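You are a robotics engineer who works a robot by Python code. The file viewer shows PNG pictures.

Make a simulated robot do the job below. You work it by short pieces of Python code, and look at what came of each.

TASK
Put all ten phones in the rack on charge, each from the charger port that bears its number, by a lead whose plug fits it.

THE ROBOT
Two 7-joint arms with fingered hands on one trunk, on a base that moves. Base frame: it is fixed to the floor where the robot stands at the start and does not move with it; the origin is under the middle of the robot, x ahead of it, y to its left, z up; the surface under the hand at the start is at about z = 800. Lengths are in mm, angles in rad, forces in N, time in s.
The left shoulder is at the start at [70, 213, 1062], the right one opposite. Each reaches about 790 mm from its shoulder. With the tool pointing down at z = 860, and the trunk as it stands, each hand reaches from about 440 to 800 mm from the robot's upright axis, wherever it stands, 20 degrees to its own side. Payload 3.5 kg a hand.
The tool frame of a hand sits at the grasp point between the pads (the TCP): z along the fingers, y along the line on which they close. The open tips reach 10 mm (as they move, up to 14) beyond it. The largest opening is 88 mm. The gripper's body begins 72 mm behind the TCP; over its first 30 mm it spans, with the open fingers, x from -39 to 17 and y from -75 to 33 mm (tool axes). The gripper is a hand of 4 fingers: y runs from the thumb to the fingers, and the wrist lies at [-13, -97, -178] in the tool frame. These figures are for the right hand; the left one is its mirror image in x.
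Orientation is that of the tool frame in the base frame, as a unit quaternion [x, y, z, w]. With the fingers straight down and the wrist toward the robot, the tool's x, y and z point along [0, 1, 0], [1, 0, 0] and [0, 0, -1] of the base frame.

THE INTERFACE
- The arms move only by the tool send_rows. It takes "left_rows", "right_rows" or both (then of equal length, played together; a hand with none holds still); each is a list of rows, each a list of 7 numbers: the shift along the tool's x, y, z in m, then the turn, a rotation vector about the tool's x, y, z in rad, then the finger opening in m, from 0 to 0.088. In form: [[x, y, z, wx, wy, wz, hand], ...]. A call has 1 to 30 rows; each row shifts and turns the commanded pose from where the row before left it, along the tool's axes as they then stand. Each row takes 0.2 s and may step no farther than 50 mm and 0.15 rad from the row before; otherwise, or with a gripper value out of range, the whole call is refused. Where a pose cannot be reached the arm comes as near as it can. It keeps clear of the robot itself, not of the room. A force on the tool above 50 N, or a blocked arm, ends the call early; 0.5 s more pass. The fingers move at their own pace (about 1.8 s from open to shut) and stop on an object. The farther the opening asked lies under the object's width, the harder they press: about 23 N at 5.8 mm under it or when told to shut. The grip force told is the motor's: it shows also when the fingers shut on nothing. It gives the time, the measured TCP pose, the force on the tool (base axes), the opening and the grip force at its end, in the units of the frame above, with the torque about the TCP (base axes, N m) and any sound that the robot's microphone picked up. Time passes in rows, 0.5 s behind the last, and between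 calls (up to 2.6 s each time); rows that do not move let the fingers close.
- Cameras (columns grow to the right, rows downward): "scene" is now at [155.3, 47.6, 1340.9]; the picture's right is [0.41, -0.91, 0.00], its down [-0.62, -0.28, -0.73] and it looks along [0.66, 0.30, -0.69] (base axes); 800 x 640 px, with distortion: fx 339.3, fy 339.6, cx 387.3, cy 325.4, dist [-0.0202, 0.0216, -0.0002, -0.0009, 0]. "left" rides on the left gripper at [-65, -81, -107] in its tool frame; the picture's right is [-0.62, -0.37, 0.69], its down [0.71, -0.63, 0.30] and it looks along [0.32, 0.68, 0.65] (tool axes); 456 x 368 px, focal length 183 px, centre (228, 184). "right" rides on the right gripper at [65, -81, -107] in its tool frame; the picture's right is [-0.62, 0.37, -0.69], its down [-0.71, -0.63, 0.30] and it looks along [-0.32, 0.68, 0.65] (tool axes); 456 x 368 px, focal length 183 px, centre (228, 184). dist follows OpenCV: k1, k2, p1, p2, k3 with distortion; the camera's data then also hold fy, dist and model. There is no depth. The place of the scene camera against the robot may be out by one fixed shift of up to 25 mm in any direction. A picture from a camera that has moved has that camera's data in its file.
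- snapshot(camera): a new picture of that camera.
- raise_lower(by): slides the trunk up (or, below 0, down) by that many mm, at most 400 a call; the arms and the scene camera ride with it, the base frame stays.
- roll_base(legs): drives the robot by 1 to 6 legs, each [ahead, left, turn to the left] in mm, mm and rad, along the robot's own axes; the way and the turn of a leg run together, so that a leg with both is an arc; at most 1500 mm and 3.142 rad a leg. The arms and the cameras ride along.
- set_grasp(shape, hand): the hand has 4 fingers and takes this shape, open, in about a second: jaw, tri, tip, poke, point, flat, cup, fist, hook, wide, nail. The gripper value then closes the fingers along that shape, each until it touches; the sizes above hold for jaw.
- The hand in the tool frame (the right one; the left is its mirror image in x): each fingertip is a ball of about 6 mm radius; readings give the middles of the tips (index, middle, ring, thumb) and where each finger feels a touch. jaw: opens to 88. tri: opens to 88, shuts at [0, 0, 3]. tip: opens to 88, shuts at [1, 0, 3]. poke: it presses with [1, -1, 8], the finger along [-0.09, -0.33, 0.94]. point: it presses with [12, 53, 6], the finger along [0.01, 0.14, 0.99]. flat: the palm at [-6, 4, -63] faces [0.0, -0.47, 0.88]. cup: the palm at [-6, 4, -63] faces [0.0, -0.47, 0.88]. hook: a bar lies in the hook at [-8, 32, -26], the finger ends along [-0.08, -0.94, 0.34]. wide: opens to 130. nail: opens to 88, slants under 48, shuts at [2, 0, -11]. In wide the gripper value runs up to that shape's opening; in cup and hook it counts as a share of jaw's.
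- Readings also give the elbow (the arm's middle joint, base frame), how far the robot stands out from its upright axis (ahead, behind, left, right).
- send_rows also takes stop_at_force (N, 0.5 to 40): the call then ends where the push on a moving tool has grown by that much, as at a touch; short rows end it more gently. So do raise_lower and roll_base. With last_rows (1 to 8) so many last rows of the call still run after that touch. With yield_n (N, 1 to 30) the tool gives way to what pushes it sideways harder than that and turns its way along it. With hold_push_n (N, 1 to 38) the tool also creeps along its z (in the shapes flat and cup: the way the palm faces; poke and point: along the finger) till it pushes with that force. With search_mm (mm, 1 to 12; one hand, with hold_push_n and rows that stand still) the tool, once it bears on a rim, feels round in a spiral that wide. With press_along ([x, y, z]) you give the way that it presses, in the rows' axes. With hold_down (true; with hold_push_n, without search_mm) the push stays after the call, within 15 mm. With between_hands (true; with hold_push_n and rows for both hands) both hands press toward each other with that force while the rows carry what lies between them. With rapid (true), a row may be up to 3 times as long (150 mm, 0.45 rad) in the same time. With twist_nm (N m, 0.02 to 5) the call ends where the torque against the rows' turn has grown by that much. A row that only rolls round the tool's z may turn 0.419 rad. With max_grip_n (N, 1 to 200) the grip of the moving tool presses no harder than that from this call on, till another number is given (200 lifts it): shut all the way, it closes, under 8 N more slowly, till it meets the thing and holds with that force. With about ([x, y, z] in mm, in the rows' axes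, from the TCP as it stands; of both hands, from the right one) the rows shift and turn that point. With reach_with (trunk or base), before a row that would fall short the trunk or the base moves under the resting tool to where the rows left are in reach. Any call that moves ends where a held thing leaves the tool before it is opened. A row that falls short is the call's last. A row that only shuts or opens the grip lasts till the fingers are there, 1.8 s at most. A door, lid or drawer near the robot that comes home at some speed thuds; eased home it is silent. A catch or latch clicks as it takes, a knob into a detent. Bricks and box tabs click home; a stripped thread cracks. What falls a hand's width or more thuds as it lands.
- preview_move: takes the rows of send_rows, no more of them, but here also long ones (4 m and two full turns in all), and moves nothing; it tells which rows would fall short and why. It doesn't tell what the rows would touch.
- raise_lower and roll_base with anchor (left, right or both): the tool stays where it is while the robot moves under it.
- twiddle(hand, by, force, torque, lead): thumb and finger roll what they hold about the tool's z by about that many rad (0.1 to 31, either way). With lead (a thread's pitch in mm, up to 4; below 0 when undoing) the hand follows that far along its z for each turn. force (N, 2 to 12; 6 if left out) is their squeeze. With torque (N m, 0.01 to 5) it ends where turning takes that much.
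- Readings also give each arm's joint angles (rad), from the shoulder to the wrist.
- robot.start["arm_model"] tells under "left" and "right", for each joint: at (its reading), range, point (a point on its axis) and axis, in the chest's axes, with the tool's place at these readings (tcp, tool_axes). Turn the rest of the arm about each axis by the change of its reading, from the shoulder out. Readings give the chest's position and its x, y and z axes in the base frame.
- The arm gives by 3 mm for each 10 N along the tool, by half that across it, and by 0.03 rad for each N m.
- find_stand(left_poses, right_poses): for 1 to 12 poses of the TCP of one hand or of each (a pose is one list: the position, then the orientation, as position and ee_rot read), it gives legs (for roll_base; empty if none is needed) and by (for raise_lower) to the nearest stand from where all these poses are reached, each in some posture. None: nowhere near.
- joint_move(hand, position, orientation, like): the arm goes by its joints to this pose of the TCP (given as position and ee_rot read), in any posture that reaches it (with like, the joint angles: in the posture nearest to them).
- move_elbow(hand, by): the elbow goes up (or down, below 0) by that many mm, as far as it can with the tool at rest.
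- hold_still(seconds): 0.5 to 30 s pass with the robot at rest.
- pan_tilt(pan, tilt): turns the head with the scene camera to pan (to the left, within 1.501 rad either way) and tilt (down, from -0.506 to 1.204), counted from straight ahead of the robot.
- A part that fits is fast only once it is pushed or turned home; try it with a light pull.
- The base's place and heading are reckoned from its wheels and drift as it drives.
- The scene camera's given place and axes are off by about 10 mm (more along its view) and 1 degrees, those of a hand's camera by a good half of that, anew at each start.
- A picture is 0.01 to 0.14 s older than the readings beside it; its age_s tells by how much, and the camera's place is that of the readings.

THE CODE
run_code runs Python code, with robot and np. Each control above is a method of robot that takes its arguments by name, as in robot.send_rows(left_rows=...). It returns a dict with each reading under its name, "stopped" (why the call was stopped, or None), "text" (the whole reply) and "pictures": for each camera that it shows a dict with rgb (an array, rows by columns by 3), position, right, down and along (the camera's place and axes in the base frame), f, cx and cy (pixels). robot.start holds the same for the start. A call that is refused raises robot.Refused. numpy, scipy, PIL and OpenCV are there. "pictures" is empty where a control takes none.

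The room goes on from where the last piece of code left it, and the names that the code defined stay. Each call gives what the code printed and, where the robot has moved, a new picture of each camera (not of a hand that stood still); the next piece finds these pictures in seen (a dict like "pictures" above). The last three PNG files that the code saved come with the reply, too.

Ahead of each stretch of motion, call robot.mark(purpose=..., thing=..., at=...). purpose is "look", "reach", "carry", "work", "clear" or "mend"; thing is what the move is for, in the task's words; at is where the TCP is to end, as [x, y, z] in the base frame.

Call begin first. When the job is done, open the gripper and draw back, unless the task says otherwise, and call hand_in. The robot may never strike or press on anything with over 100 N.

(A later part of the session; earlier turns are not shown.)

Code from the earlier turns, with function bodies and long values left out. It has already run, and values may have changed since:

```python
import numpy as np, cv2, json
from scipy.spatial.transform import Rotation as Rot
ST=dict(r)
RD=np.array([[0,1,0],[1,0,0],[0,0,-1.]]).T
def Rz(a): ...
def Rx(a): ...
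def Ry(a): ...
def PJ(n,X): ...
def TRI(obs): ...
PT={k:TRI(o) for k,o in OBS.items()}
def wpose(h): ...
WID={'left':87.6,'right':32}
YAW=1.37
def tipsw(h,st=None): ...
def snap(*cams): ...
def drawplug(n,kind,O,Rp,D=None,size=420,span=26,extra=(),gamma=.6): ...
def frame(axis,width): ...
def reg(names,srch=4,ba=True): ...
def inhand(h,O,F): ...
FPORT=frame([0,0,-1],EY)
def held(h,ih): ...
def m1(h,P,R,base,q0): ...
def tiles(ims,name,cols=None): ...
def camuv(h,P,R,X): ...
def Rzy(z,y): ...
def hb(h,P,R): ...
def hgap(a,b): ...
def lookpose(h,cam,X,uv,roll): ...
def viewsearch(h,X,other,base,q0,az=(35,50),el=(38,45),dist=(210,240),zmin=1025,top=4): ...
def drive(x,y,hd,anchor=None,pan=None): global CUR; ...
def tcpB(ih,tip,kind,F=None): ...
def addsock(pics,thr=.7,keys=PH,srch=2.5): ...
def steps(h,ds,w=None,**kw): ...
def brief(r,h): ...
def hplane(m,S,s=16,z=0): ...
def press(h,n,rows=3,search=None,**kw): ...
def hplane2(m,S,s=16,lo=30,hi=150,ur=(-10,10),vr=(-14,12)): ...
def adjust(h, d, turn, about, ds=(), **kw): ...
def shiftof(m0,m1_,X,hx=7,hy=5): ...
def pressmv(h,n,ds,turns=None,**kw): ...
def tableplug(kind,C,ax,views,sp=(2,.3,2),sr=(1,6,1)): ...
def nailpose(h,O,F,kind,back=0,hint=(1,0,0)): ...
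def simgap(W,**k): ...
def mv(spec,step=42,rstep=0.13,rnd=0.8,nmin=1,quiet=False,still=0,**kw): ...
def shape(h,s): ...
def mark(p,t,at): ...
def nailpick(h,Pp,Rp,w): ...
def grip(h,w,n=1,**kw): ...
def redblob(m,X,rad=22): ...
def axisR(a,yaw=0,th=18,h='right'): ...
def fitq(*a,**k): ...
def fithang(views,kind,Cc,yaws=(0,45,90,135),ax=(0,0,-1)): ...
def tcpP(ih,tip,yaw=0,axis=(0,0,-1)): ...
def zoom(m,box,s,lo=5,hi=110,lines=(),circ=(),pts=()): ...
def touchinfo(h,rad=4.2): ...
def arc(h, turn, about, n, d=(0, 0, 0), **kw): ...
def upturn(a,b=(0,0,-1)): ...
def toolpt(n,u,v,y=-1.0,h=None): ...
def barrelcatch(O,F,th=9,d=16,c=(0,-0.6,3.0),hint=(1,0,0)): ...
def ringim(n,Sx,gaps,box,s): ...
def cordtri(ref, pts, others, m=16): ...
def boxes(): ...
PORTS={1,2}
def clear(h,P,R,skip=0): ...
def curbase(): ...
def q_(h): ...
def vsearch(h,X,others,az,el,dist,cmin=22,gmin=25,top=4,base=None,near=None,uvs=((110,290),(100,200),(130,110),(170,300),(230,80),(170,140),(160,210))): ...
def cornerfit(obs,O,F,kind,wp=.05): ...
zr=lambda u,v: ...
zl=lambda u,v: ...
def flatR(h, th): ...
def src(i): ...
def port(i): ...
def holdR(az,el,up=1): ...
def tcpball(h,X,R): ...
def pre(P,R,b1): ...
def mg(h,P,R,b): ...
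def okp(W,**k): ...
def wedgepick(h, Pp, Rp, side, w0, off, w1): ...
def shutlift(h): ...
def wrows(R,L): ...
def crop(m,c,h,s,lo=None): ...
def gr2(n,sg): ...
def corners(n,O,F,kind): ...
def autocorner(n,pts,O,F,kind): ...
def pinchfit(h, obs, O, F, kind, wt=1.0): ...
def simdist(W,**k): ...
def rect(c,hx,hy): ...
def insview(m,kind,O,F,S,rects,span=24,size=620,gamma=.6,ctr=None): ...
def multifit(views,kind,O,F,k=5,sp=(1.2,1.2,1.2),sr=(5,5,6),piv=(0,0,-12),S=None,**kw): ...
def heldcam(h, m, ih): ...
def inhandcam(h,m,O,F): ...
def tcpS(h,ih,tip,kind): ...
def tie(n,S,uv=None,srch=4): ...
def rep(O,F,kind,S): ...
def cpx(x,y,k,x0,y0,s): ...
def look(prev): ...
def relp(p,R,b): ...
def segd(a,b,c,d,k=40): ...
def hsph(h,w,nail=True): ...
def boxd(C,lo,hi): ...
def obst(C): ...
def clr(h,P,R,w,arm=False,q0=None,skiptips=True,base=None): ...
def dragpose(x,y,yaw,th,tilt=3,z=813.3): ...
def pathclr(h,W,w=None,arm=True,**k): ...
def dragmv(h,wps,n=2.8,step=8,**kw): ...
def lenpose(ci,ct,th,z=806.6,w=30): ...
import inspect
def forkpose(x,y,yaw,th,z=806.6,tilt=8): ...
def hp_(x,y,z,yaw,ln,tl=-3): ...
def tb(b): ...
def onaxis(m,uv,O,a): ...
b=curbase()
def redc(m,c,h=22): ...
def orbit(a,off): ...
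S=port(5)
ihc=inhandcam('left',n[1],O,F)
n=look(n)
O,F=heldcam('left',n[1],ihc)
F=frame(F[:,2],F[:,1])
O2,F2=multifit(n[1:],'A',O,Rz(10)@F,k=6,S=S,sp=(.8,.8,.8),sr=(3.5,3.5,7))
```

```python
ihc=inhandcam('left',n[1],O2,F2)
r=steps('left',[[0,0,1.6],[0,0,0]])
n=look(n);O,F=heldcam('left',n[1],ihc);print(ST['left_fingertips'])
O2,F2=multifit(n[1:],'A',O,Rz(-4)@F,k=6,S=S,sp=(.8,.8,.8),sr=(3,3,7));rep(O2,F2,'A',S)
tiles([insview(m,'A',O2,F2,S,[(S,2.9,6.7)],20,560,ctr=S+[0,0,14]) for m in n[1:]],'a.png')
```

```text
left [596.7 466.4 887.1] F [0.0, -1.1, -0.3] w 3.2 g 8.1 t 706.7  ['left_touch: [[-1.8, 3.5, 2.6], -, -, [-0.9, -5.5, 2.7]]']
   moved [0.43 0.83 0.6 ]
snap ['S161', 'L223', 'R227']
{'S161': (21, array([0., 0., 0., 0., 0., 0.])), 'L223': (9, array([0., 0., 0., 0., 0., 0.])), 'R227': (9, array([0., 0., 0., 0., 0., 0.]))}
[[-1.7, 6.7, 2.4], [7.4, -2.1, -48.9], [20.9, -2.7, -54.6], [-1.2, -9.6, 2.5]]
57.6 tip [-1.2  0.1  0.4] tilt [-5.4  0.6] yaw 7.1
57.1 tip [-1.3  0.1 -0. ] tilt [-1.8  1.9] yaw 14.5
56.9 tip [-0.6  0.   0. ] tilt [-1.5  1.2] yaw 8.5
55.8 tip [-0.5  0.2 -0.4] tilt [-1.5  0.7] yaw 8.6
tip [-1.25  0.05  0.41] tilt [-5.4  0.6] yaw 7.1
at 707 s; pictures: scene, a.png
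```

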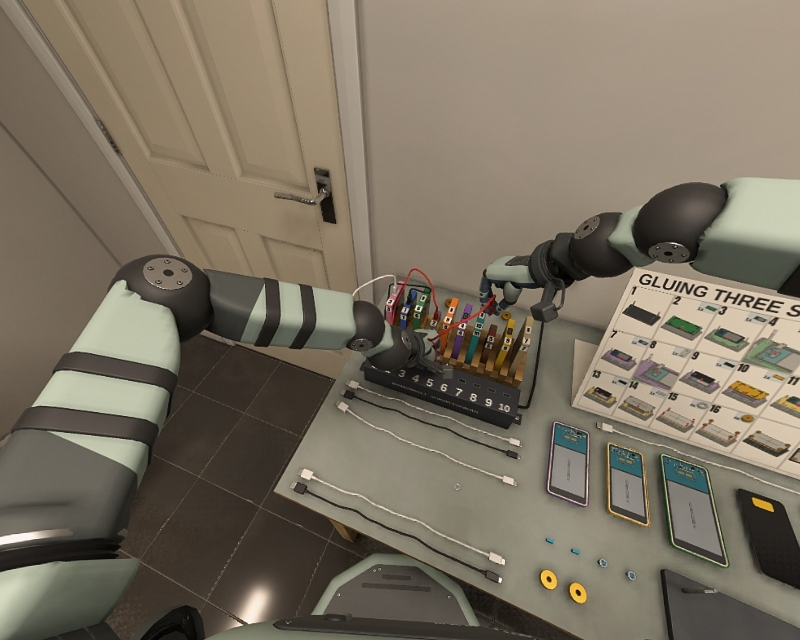

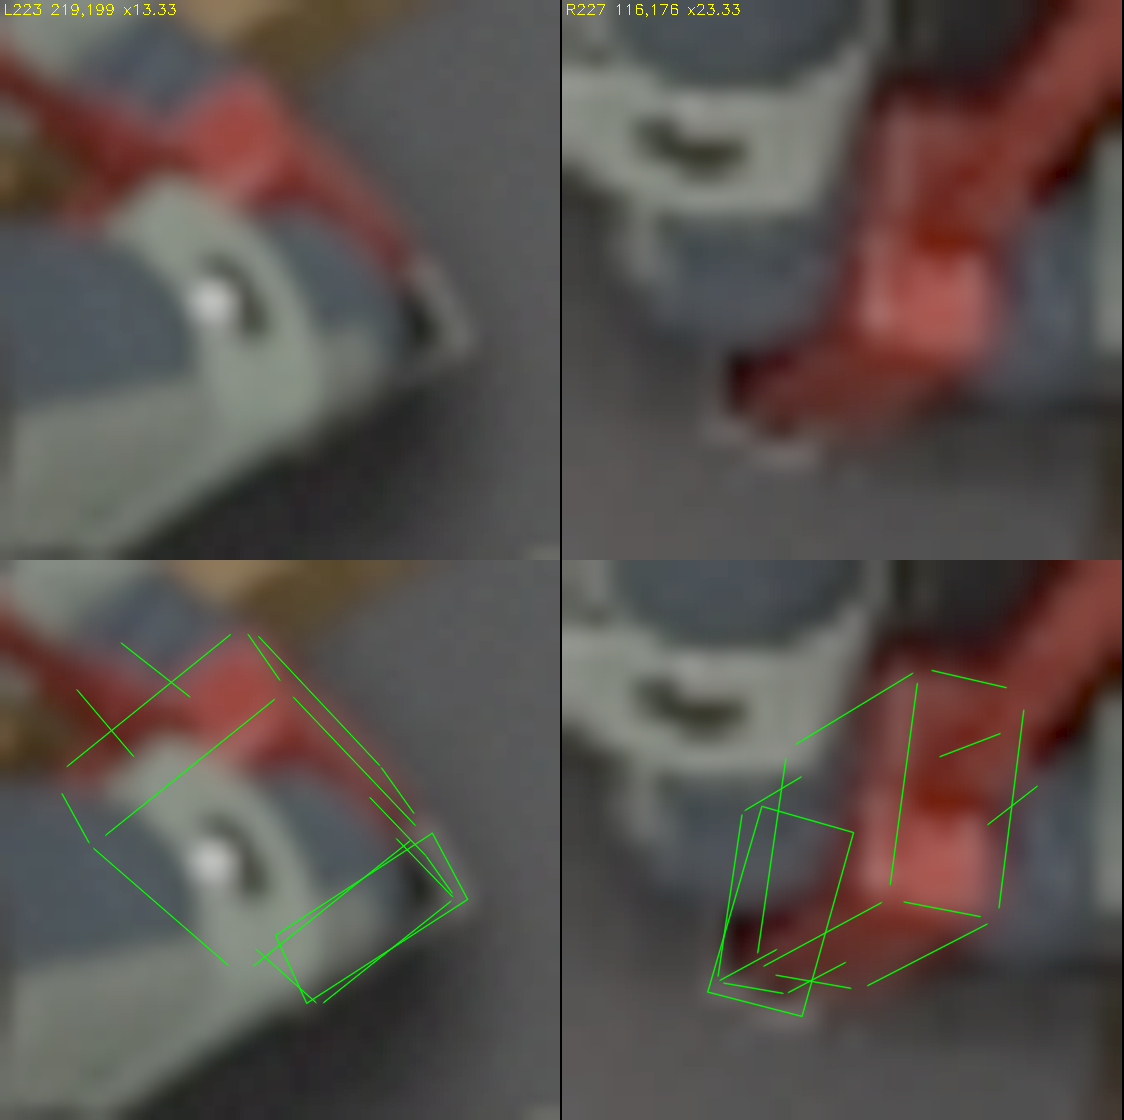

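```python
def about(h,c,Q,d=(0,0,0),n=3,w=None,**kw):
    P,R=wpose(h);w=WID[h] if w is None else w
    return mv({h:[(c+Q@(P-c)+np.array(d,float),Q@R,w)]},step=3,rstep=.05,nmin=n,still=1,**kw)
F=frame([-.026,.017,-1],Rz(YAW+8.3)@FPORT[:,0]*1 if False else Rz(8.3)@FPORT[:,0]);O=S+[-.5,.1,0.1]-9.2*F[:,2];ihc=inhandcam('left',n[1],O,F)
r=about('left',O,Rz(-8),(0.2,-.1,1.2))
n=look(n);O,F=heldcam('left',n[1],ihc);print(ST['left_fingertips']);rep(O,F,'A',S)
O2,F2=multifit(n[1:],'A',O,F,k=6,S=S,sp=(.8,.8,.8),sr=(2.5,2.5,5));rep(O2,F2,'A',S)
tiles([insview(m,'A',O2,F2,S,[(S,2.9,6.7)],20,560,ctr=S+[0,0,14]) for m in n[1:]],'a.png')
```

```text
left [597.1 465.9 887.8] F [0.2, -0.7, 0.0] w 3.2 g 8.1 t 707.6  ['left_touch: [[-1.2, 3.0, 3.1], -, -, [-1.6, -4.8, 3.9]]']
   err [ 1.2  0.3 -0.6] [0.1 0.2 0.2] q [1.7, 0.2, 1.0, 1.6, 0.4, 0.3, -0.6]
snap ['S162', 'L224', 'R228']
{'S162': (23, array([0., 0., 0., 0., 0., 0.])), 'L224': (8, array([0., 0., 0., 0., 0., 0.])), 'R228': (10, array([0., 0., 0., 0., 0., 0.]))}
[[-1.7, 6.7, 2.4], [7.4, -2.1, -48.9], [20.9, -2.7, -54.6], [-1.2, -9.6, 2.5]]
tip [-0.11  0.02  1.18] tilt [-1.5  1.2] yaw 0.4
57.9 tip [-1.1 -0.8  2. ] tilt [-2.2 -1.1] yaw 1.6
56.6 tip [ 0.6 -0.5  1.4] tilt [0.6 0.2] yaw -0.0
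56.5 tip [ 0.7 -0.3  0.6] tilt [0.9 0.9] yaw 2.6
56.4 tip [ 0.5 -0.3  1.1] tilt [0.2 0.7] yaw 1.1
tip [-1.05 -0.79  1.98] tilt [-2.2 -1.1] yaw 1.6
at 708 s; pictures: scene, left, a.png
```

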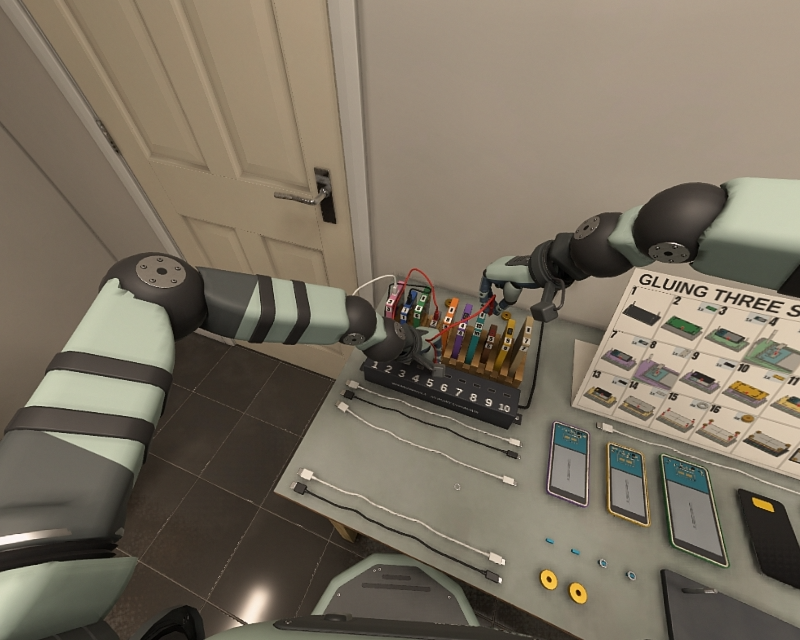

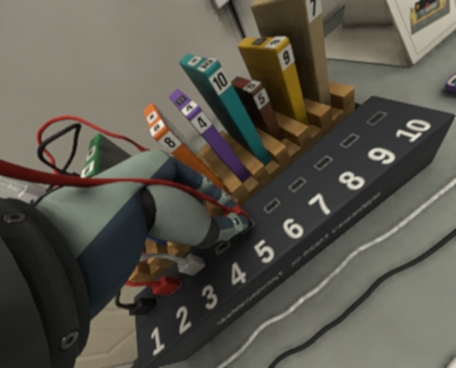

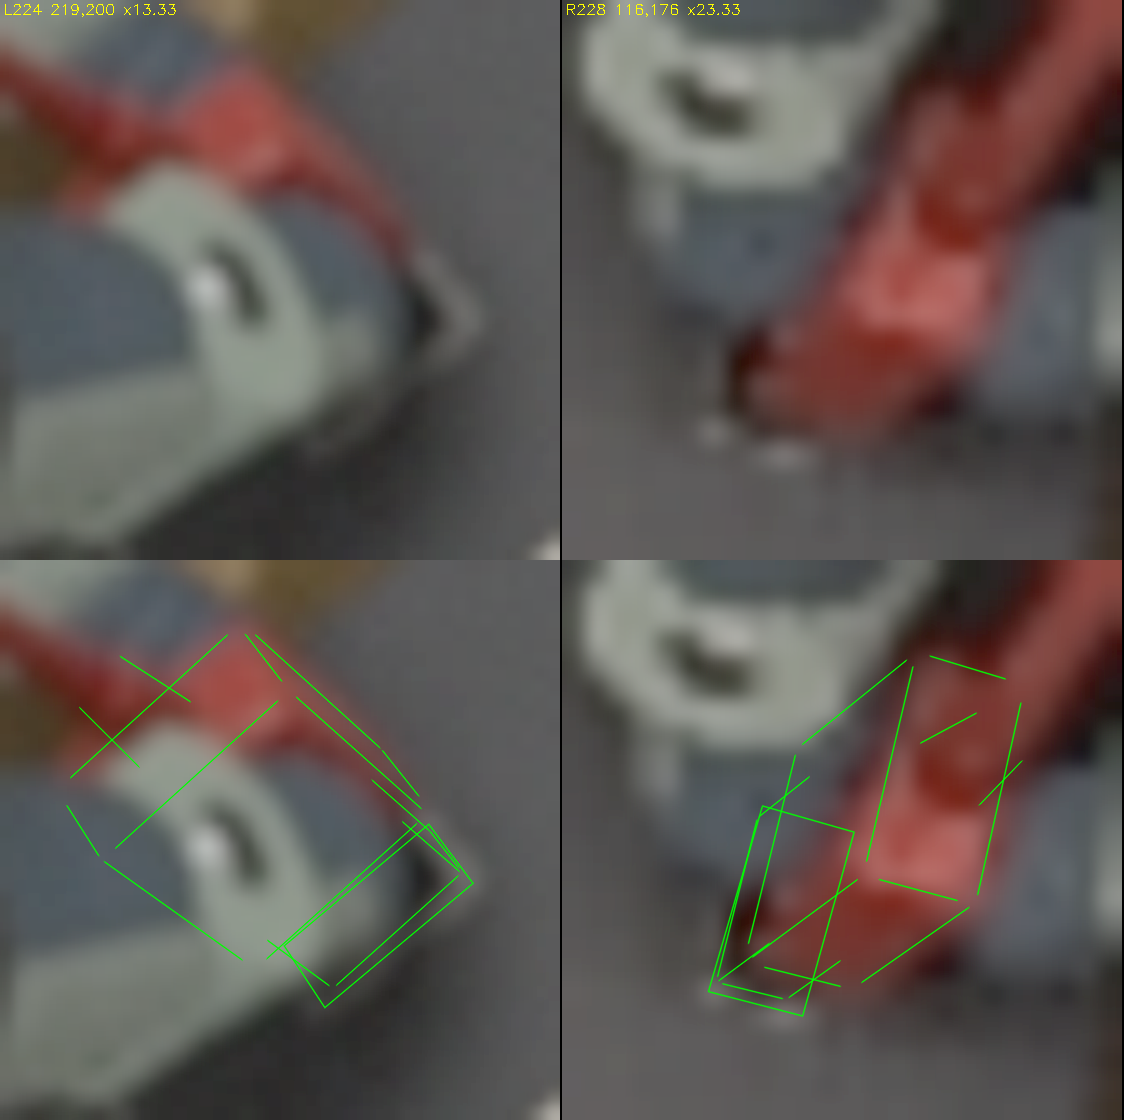

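```python
F=frame([.005,.008,-1],Rz(.5)@FPORT[:,0]);O=S+[.65,-.25,1.2]-9.2*F[:,2];ihc=inhandcam('left',n[1],O,F)
r=steps('left',[[-.5,.1,-.6]]+[[0,0,-1.2]]*5,stop_at_force=2.5)
n=look(n);O,F=heldcam('left',n[1],ihc);print(ST['left_fingertips']);rep(O,F,'A',S)
tiles([insview(m,'A',O,F,S,[(S,2.9,6.7)],20,500,ctr=S+[0,0,14]) for m in n[1:]],'a.png')
```

```text
left [596.6 466.9 885.6] F [0.3, 0.0, 0.8] w 3.2 g 8.3 t 709.3 stopped in row 6 (left hand): the force on the tool changed by as much ['left_touch: [[-0.9, 2.7, 3.4], -, -, [-1.0, -5.7, 2.5]]']
   moved [-0.24  1.07 -2.25]
snap ['S163', 'L225', 'R229']
{'S163': (22, array([0., 0., 0., 0., 0., 0.])), 'L225': (8, array([0., 0., 0., 0., 0., 0.])), 'R229': (9, array([0., 0., 0., 0., 0., 0.]))}
[[-1.7, 6.7, 2.4], [7.4, -2.1, -48.9], [20.9, -2.7, -54.6], [-1.2, -9.6, 2.5]]
tip [ 0.1   0.1  -0.84] tilt [0.3 0.4] yaw 0.5
at 709 s; pictures: scene, a.png
```

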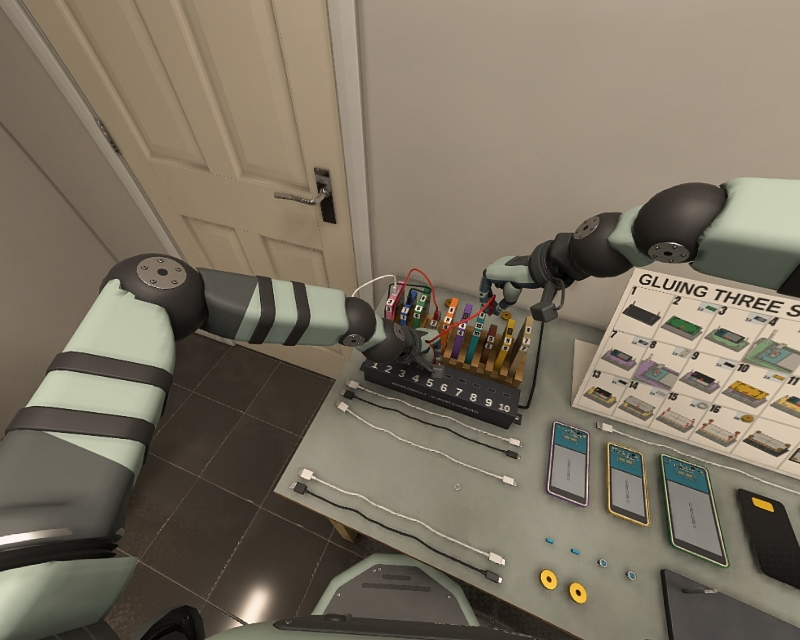

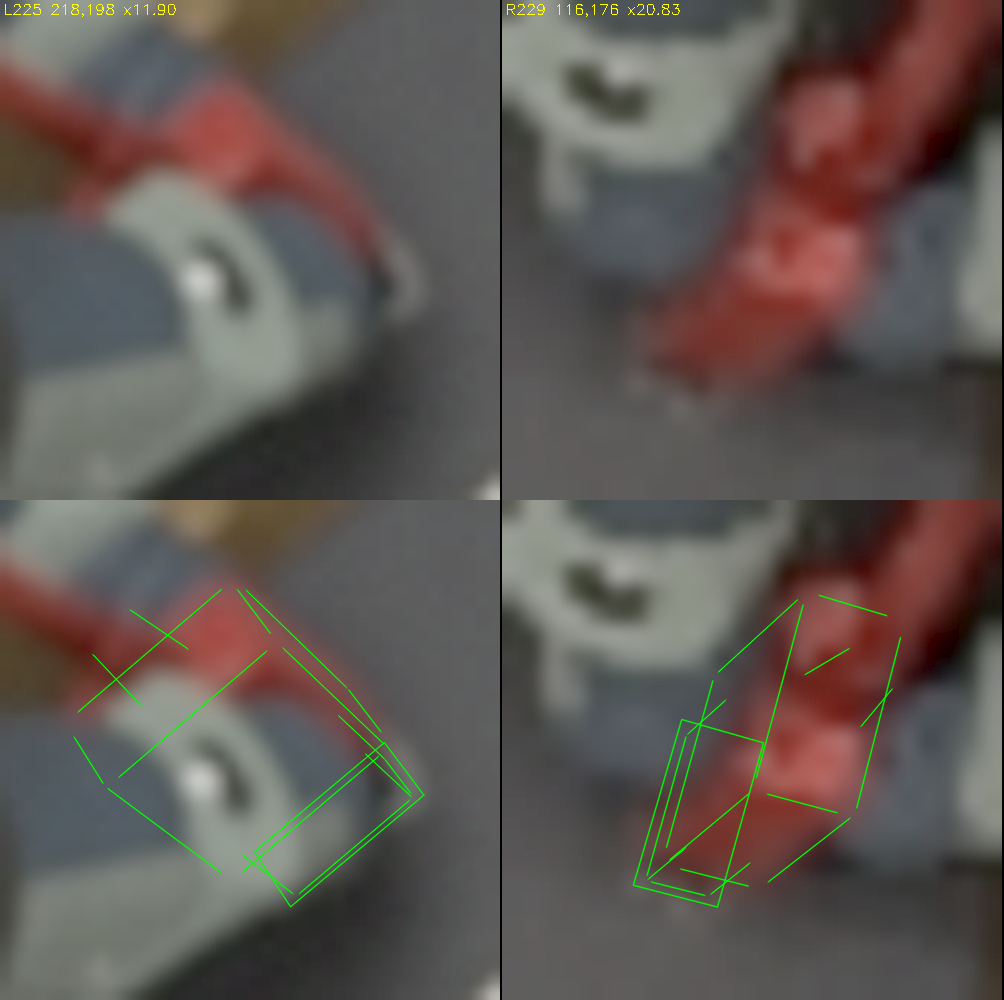

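```python
r=pressmv('left',17,[[-.5,.4,0]]*4+[[0,0,0]]*5,max_grip_n=18);print(ST['left_fingertips'],[l for l in r['text'].split('\n') if 'hear' in l or 'torque' in l])
n=look(n);O,F=heldcam('left',n[1],ihc);rep(O,F,'A',S)
tiles([insview(m,'A',S+[0,0,.3],FPORT,S,[(S,2.9,6.7)],20,500,ctr=S+[0,0,10]) for m in n[1:]],'a.png')
```

```text
left [597.  465.7 875.4] F [-1.1, -0.7, 15.2] w 3.2 g 17.6 t 711.3  ['left_mean force: [-0.3, -0.1, 11.83]', 'left_touch: [[-2.7, 3.6, 3.2], -, -, [-0.6, -3.5, 3.0]]', 'heard: snap']
   moved [  0.72  -0.51 -10.4 ]
[[-1.7, 6.7, 2.4], [7.4, -2.1, -48.9], [20.9, -2.7, -54.6], [-2.2, -7.3, 1.4]] ['left_wrist_torque: [0.0, 0.05, 0.02]', 'right_wrist_torque: [0.0, -0.01, 0.02]', 'heard: snap']
snap ['S164', 'L226', 'R230']
{'S164': (20, array([0., 0., 0., 0., 0., 0.])), 'L226': (8, array([0., 0., 0., 0., 0., 0.])), 'R230': (8, array([0., 0., 0., 0., 0., 0.]))}
tip [  0.23  -0.58 -11.2 ] tilt [0.8 0. ] yaw 0.5
at 711 s; pictures: scene, left, a.png
```

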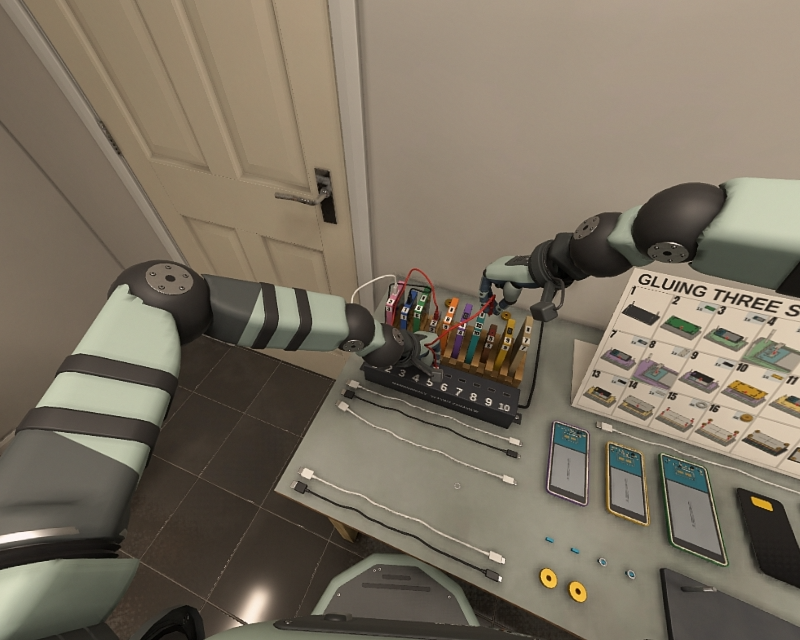

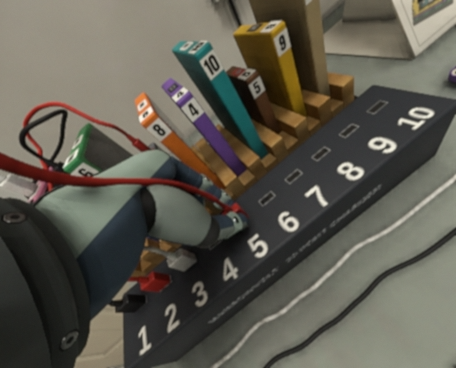

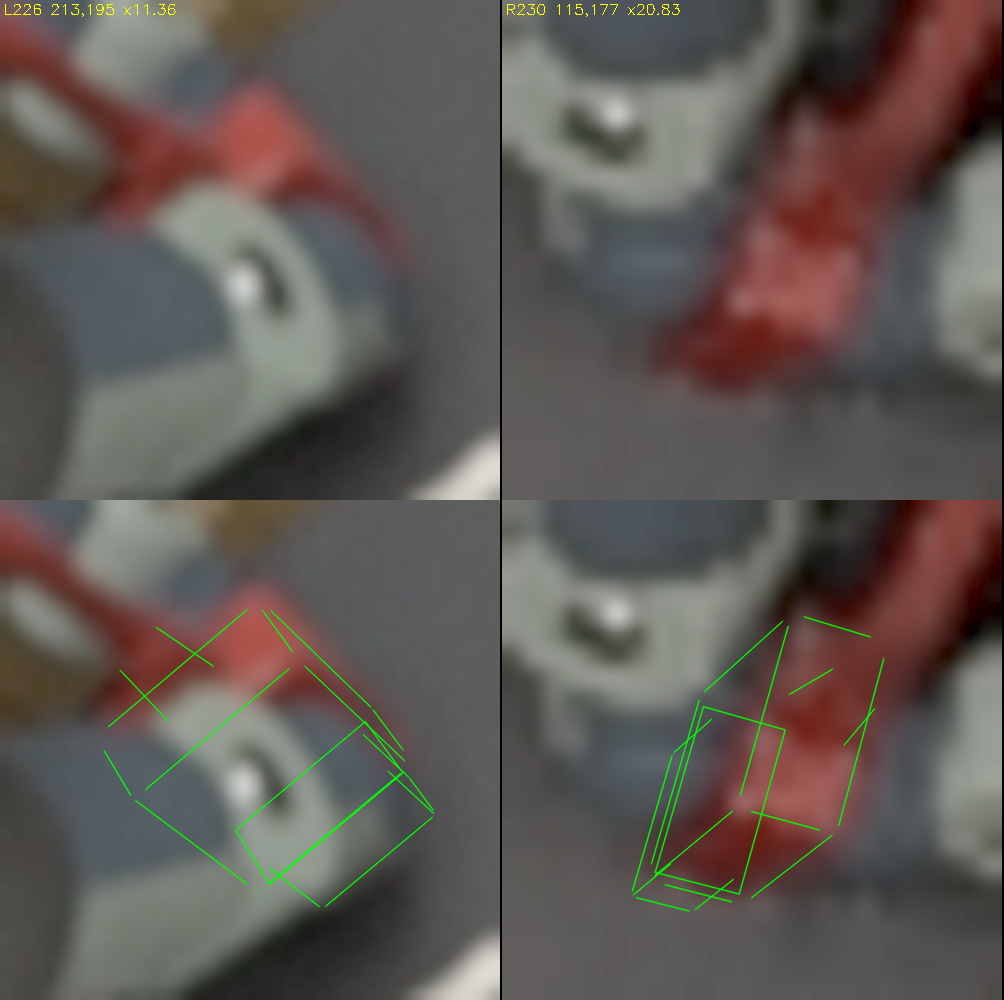

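```python
r=steps('left',[[1.1,-.9,5],[.9,-.7,3.7],[0,0,2.8],[0,0,0],[0,0,0],[0,0,0]]);PORTS.add(5)
n=snap('scene','left','right');reg(n);S=PT['brown'].copy()
P,R=wpose('right');print(ST['right_fingertips'],ST['right_touch'])
O0=P+R@np.array([-2.4,4,15.8]);F0=R@frame([-.24,0,.97],[0,1,0])
O,F=multifit([n[0],n[2]],'P',O0,F0,k=4,sp=(1,1,1.2),sr=(5,5,1),piv=(0,0,-13));ihP=inhand('right',O,F)
Pt,Rt=tcpP(ihP,S+[0,0,8],yaw=10);print(Pt,Rt.T.round(2),m1('right',Pt,Rt,b,q_('right')),clear('right',Pt,Rt))
res=vsearch('left',S+[0,0,10],[('right',Pt,Rt)],az=(-75,-60,-45,-30,-15),el=(25,35,45),dist=(120,150,180),top=6)
tiles([drawplug(m,'P',O,F,size=440) for m in(n[0],n[2])],'a.png')
```

```text
left [596.2 464.8 878.1] F [-1.3, 1.2, -2.6] w 2.6 g 18.1 t 712.6  ['left_mean force: [-1.12, 1.18, -0.8]', 'left_touch: [[-0.7, 4.0, 3.3], -, -, [-0.3, -3.7, 3.1]]']
   moved [-0.   -0.87  2.66]
snap ['S165', 'L227', 'R231']
{'S165': (22, array([-0.2, -0. ,  0. , -0.1, -1.3,  0.2])), 'L227': (8, array([ 0.2, -0.1,  0.1, -0. , -0. , -0.2])), 'R231': (8, array([ 0.3,  0.5, -0. , -0.2,  0.1, -1. ]))}
[[8.8, 7.7, 3.8], [-8.3, 4.5, 2.6], [-21.0, -5.3, -52.0], [-1.6, -4.4, 1.6]] [[4.7, 6.5, 3.2], [-2.4, 5.3, 3.5], None, [0.0, 0.8, 3.2]]
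46.7 tip [ 631.9  394.8 1030.5] tilt [10.9 -4.8] yaw -29.1
44.0 tip [ 632.3  394.3 1029.7] tilt [ 8.9 -4.4] yaw -29.6
43.4 tip [ 633.3  393.4 1030.4] tilt [12.4 -7.4] yaw -27.1
42.8 tip [ 632.3  394.7 1030.2] tilt [ 9.6 -3. ] yaw -28.8
in hand right [-0.57  4.68 15.9 ] axis [-0.2   0.02  0.98] width [ 0.    1.   -0.02]
[687.18 374.47 955.66] [[-0.19  0.96  0.2 ]
 [ 0.98  0.2  -0.02]
 [-0.05  0.19 -0.98]] 0.72 11.139446185054492
222 m 0.68 clear 29 gap 39 [-30, 25, 180, (356, 200), 0] [698. 453. 998.] z [ 0.66 -0.33 -0.68] y [ 0.59 -0.34  0.74]
222 m 0.3 clear 25 gap 38 [-60, 45, 180, (356, 200), -15] [748. 435. 991.] z [ 0.19 -0.42 -0.89] y [ 0.65 -0.63  0.44]
224 m 0.58 clear 32 gap 36 [-45, 35, 180, (356, 200), 0] [ 726.  440. 1003.] z [ 0.46 -0.4  -0.79] y [ 0.56 -0.56  0.61]
226 m 0.57 clear 24 gap 45 [-15, 25, 180, (346, 290), -30] [679. 451. 998.] z [ 0.81 -0.48 -0.34] y [0.53 0.37 0.76]
226 m 0.64 clear 37 gap 30 [-15, 25, 180, (346, 290), -15] [ 681.  435. 1013.] z [ 0.78 -0.48 -0.4 ] y [0.51 0.13 0.85]
226 m 0.63 clear 30 gap 46 [-45, 25, 180, (356, 200), 0] [717. 449. 998.] z [ 0.55 -0.49 -0.68] y [ 0.48 -0.48  0.74]
at 713 s; pictures: scene, a.png
```

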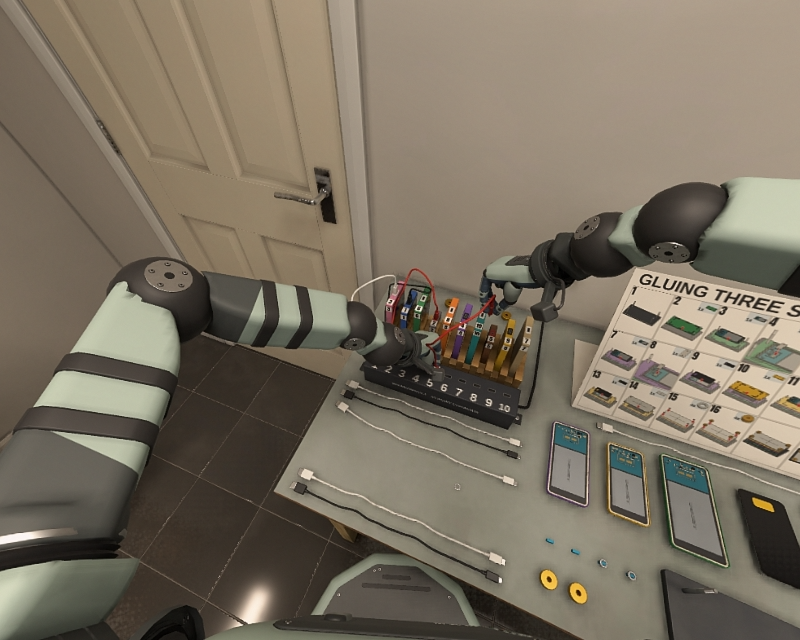

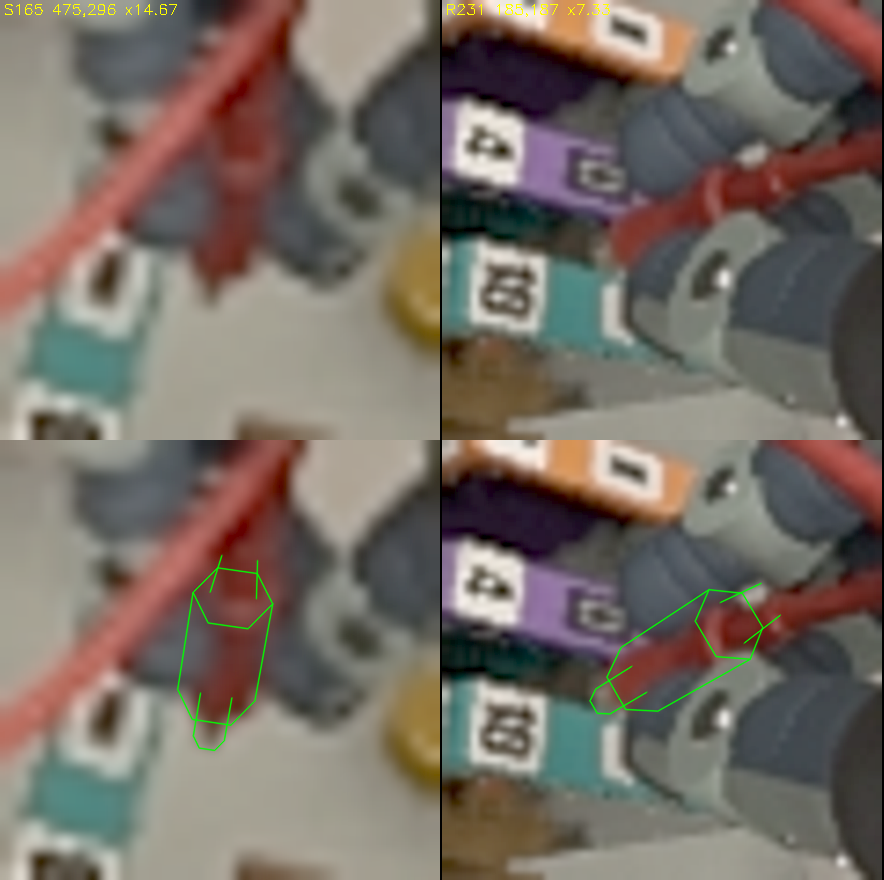

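```python
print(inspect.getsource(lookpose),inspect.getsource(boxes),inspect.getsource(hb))
res=vsearch('left',S+[0,0,10],[('right',Pt,Rt)],az=(-22,-10,5,20),el=(8,16,25),dist=(130,160,190,220),top=8,uvs=((110,290),(100,200),(130,110),(170,300),(230,80),(170,140),(160,210),(90,130),(70,250)))
```

```text
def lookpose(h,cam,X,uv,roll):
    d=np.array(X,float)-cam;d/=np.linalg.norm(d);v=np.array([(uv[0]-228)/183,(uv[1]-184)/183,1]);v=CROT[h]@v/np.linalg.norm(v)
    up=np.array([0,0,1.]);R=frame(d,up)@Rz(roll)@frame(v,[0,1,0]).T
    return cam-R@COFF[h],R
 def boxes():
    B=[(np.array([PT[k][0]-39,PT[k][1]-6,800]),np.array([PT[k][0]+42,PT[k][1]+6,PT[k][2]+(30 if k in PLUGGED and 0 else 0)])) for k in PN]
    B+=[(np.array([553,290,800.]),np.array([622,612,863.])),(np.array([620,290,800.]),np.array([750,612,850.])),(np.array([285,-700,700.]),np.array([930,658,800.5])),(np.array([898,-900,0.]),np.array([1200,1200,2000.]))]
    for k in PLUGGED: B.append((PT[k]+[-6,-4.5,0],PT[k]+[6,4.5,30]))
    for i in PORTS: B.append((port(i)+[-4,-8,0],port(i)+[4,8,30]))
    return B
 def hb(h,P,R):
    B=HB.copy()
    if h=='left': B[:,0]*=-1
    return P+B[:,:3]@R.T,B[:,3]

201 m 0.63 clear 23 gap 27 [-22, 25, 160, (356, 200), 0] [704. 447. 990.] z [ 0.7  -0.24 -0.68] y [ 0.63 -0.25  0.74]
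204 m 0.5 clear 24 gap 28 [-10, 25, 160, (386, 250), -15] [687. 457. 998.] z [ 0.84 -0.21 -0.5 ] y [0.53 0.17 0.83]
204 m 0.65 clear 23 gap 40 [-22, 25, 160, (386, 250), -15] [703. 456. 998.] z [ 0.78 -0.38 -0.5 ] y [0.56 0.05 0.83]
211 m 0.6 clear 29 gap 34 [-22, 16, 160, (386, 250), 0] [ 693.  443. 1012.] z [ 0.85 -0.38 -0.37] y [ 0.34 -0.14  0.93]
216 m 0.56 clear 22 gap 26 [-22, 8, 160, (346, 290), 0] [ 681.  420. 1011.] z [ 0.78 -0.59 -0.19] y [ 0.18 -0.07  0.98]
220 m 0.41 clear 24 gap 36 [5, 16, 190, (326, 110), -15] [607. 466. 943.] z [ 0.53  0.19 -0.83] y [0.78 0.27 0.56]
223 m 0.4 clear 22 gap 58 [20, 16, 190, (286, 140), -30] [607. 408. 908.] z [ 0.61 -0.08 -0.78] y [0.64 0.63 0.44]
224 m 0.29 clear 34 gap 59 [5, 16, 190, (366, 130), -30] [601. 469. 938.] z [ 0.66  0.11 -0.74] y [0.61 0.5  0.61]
at 713 s; pictures: none, as the robot has not moved
```

```python
P,R=wpose('left');X=S+[0,0,8];out=[]
for x in(530,550,570):
  for y in(470,490,510):
    for z in(915,935):
      for yw in(-25,-10,5):
        for pit in(25,38,50):
          for ln in(0,15,30):
            R_=Rz(yw)@Ry(-pit)@Rx(-ln)@RD;P_=np.array([x,y,z],float);uv,cam=camuv('left',P_,R_,X)
            if not(255<uv[0]<410 and 50<uv[1]<300): continue
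            d=X-cam;az=np.degrees(np.arctan2(d[1],d[0]))
            if az<-20 or np.hypot(x-596,y-464)<42: continue
            c=clear('left',P_,R_);g=hgap(('left',P_,R_),('right',Pt,Rt))
            if c<18 or g<35: continue
            out.append((uv[2]+.4*np.degrees(np.linalg.norm(Rot.from_matrix(R.T@R_).as_rotvec())),x,y,z,yw,pit,ln,uv.round(),cam.round(),round(az),round(c),round(g),P_,R_))
out.sort(key=lambda o:o[0])
for o in out[:8]: print(o[:12],m1('left',o[12],o[13],b,q_('left')))
```

```text
(np.float64(205.6674501407281), 570, 510, 915, 5, 25, 0, array([299.,  59., 193.]), array([457., 435., 977.]), -14, 19, 99) 0.55
(np.float64(211.6674501407281), 570, 510, 935, 5, 25, 0, array([312.,  73., 199.]), array([457., 435., 997.]), -14, 36, 89) 0.52
(np.float64(218.056843755722), 570, 510, 915, 5, 38, 0, array([314.,  76., 201.]), array([447., 434., 949.]), -13, 19, 106) 0.44
(np.float64(220.056843755722), 570, 510, 935, 5, 38, 0, array([327.,  89., 203.]), array([447., 434., 969.]), -13, 36, 95) 0.5
(np.float64(222.6674501407281), 550, 510, 915, 5, 25, 0, array([294.,  61., 210.]), array([437., 435., 977.]), -13, 35, 106) 0.48
(np.float64(223.42176661663), 570, 510, 935, 5, 50, 0, array([343., 102., 202.]), array([442., 434., 941.]), -13, 36, 102) 0.32
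(np.float64(225.42176661663), 570, 510, 915, 5, 50, 0, array([329.,  91., 204.]), array([442., 434., 921.]), -13, 19, 114) 0.31
(np.float64(228.6674501407281), 550, 510, 935, 5, 25, 0, array([305.,  73., 216.]), array([437., 435., 997.]), -13, 47, 96) 0.45
at 713 s; pictures: none, as the robot has not moved
```

```python
Pl=np.array([566,500,932.]);Rl=Rz(3)@Ry(-30)@RD;Pt,Rt=tcpP(ihP,S+[0,0,7],yaw=3)
mark('clear','charger plug in port 5',Pl)
r=steps('left',[[.6,-.5,-.8],[0,0,0],[0,0,0]],w=20)
P,R=wpose('left');P2,R2=wpose('right')
W={'left':[(P-28*R[:,2]+[0,3,0],R,22,14),(np.array([585,492,922.]),Rz(-4)@Ry(-12)@Rx(-10)@RD,22),(Pl,Rl,22)]}
r=mv(W,step=22)
W={'right':[(np.array([660,372,1035.]),Rz(28)@Rx(6)@RD,0),(Pt+[-4,-3,48],Rt,0,22),(Pt+[0,0,14],Rt,0,16),(Pt,Rt,0,8)]}
simgap(W,step=28);print(clear('right',Pt,Rt))
if okp(W,step=28):
    mark('carry','barrel plug to phone 5',Pt);r=mv(W,step=28,still=1)
    n=snap('scene','left','right');reg(n);print(ST['right_fingertips'])
    O,F=held('right',ihP)
    tiles([insview(m,'P',O,F,S,[(S,1.9,1.9)],26,560,ctr=S+[0,0,16]) for m in n],'a.png')
```

```text
left [596.6 464.3 878.7] F [-0.1, -0.2, -0.1] w 22.2 g 0.1 t 713.7  ['left_mean force: [-0.41, 0.18, -0.56]']
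   moved [ 0.78 -0.77  1.22]
left [567.3 500.  931.4] F [0.1, 0.0, 0.2] w 21.6 g 0.1 t 715.8  []
   err [ 2.4 -0.  -1.1] [-0.3 -0.  -0.4] q [1.7, 0.2, 0.9, 2.0, 0.3, 1.2, -0.6]
gaps [109, 118, 123, 130, 134, 128, 122, 116, 107, 96, 87, 82, 79]
12.281089139029557
right [687.4 374.8 955. ] F [0.0, 0.5, 0.2] w 0.1 g 3.7 t 718.6  ['right_touch: [[5.0, 7.1, 3.6], [-3.6, 5.4, 2.9], -, [-0.1, 1.1, 1.7]]']
   err [ 1.3 -0.4  0.7] [-0.4 -0.1 -0. ] q [2.0, 0.6, 0.9, 1.8, 0.8, 0.4, -0.1]
snap ['S166', 'L228', 'R232']
{'S166': (18, array([-0.2, -0. , -0. , -0.1, -1.4,  0.3])), 'L228': (7, array([ 0.1, -0.4, -0.3, -0.1,  0.1, -0.6])), 'R232': (0, array([0., 0., 0., 0., 0., 0.]))}
[[8.8, 7.7, 3.8], [-8.3, 4.5, 2.6], [-21.0, -5.3, -52.0], [-1.6, -4.4, 1.6]]
at 719 s; pictures: scene, right, left, a.png
```

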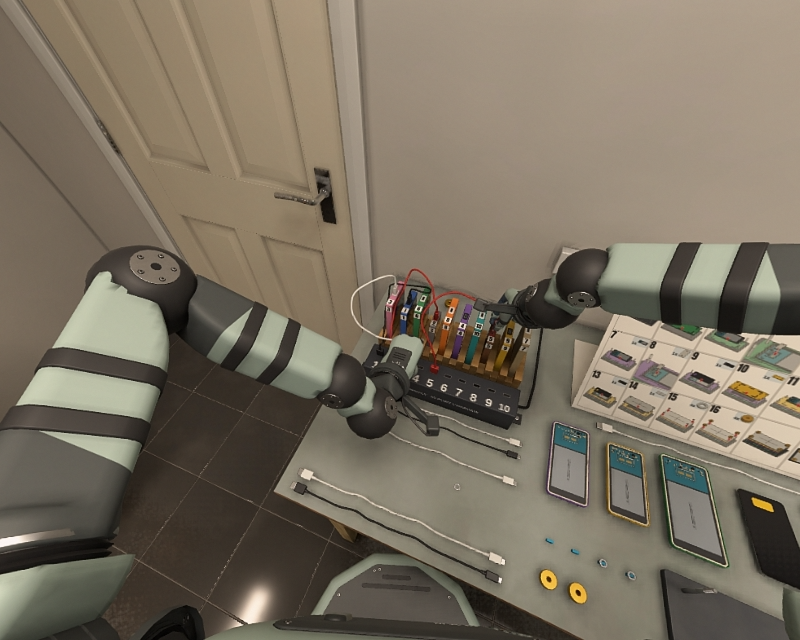

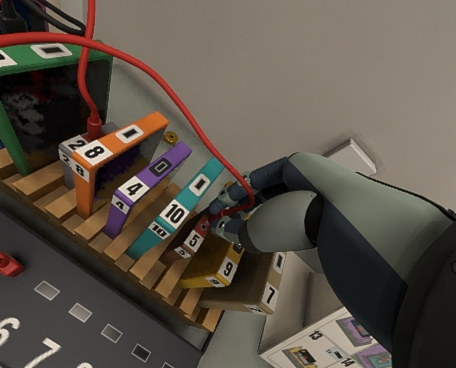

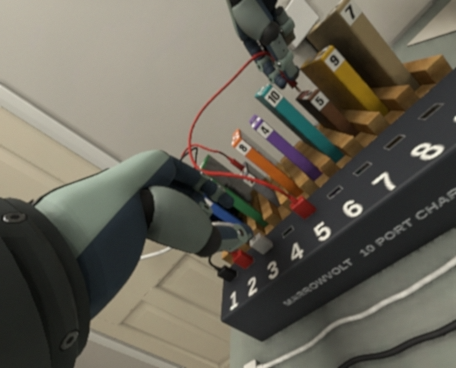

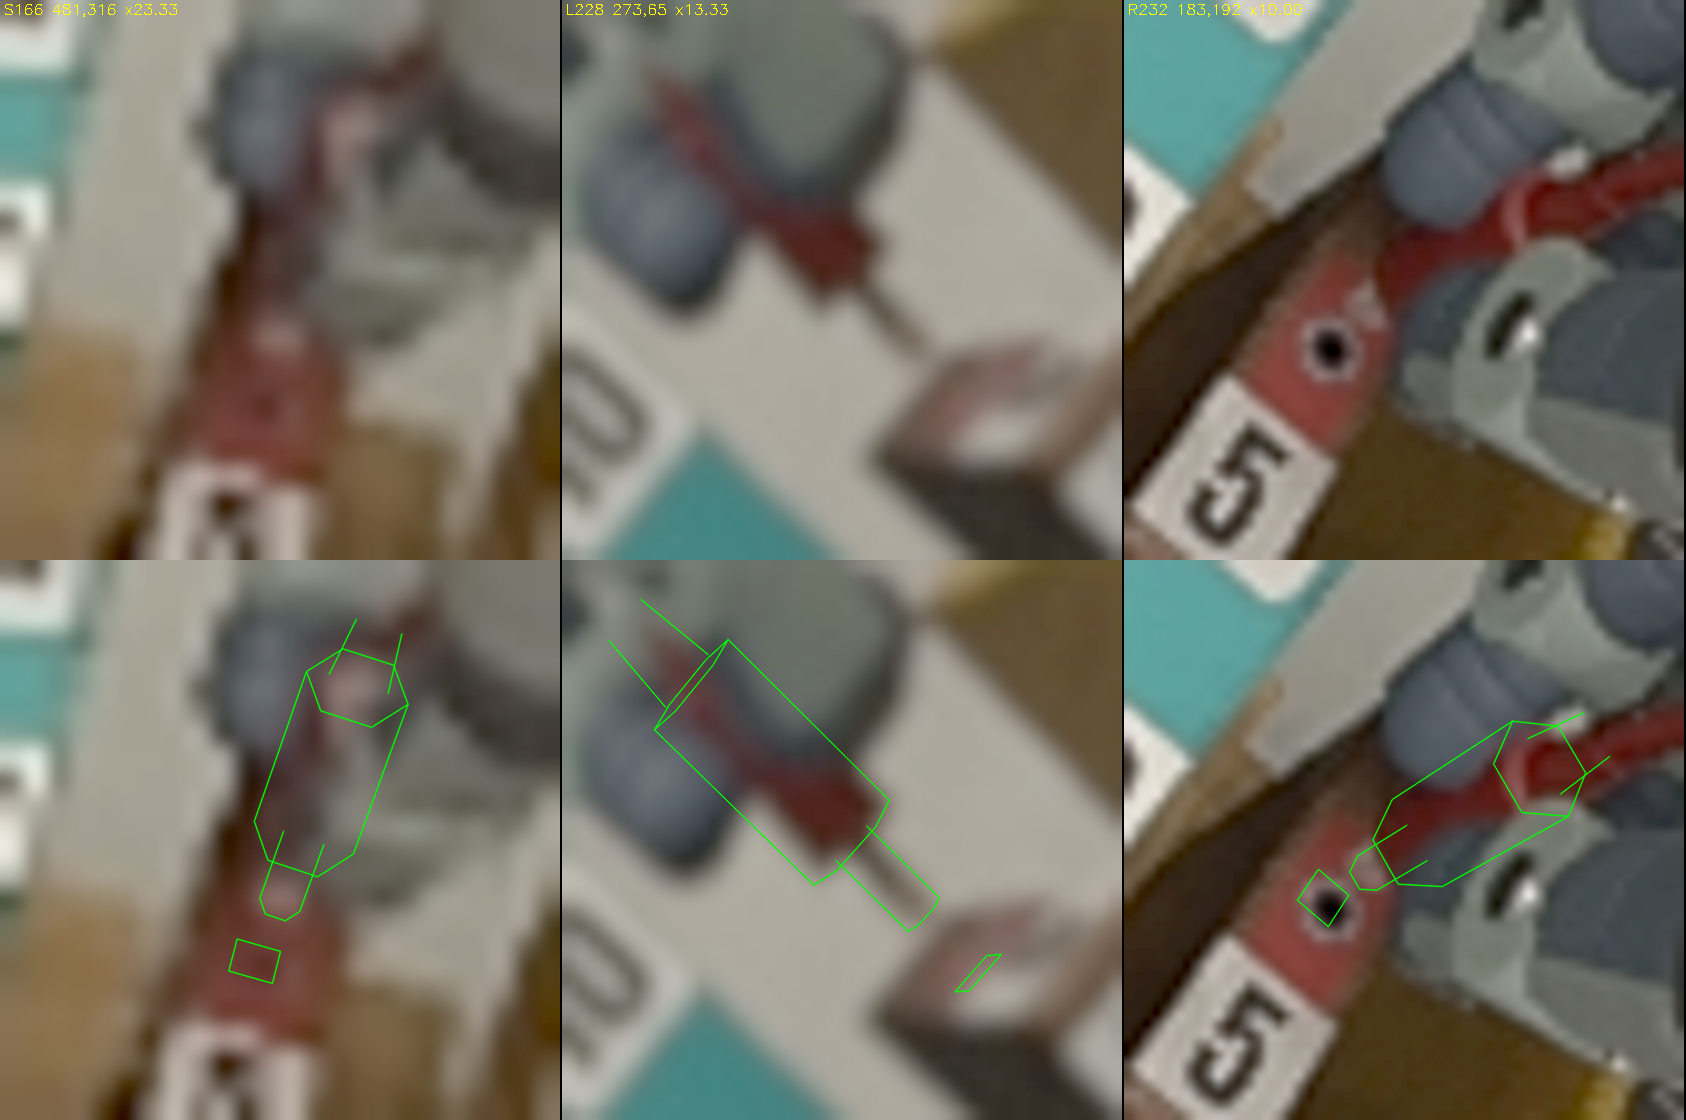

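```python
tie(n[2],S,(203.7,226.9));tie(n[1],S,(303.8,94.5));tie(n[0],S,(492.1,333.4))
t=TRI({n[2]:(207.4,222.5),n[1]:(300,91.1),n[0]:(493,330.4)});print('tip',t-S,[PJ(m,t).round(1) for m in n]);print(TRI({n[2]:(207.4,222.5),n[1]:(300,91.1)})-S)
O2,F2=multifit(n[1:],'P',O+t-(O+9.3*F[:,2]),F,k=4,S=S,sp=(.7,.7,.8),sr=(3,3,1),piv=(0,0,-5))
tiles([insview(m,'P',O2,F2,S,[(S,1.9,1.9)],20,500,ctr=S+[0,0,14]) for m in n[1:]],'a.png')
```

```text
R232 tied [ 0.4  1.3 -0.1] q 0.00 [203.7 226.9]
L228 tied [-0.2  0.9 -1.5] q 0.00 [303.8  94.5]
S166 tied [0.3 0.5 0.2] q 0.00 [492.1 333.4]
tip [2.93 0.23 5.73] [array([492.9, 330.6]), array([299.6,  91.5]), array([208. , 222.7])]
[2.58 0.3  5.72]
64.2 tip [2.3 0.8 4.7] tilt [0.2 1.8] yaw 4.1
62.4 tip [2.5 0.7 4.6] tilt [0.1 1.6] yaw 3.0
61.6 tip [2.5 0.7 4.6] tilt [-0.  2.] yaw 2.6
60.1 tip [2.9 0.7 4.5] tilt [0.8 1.4] yaw 3.1
at 719 s; pictures: a.png
```

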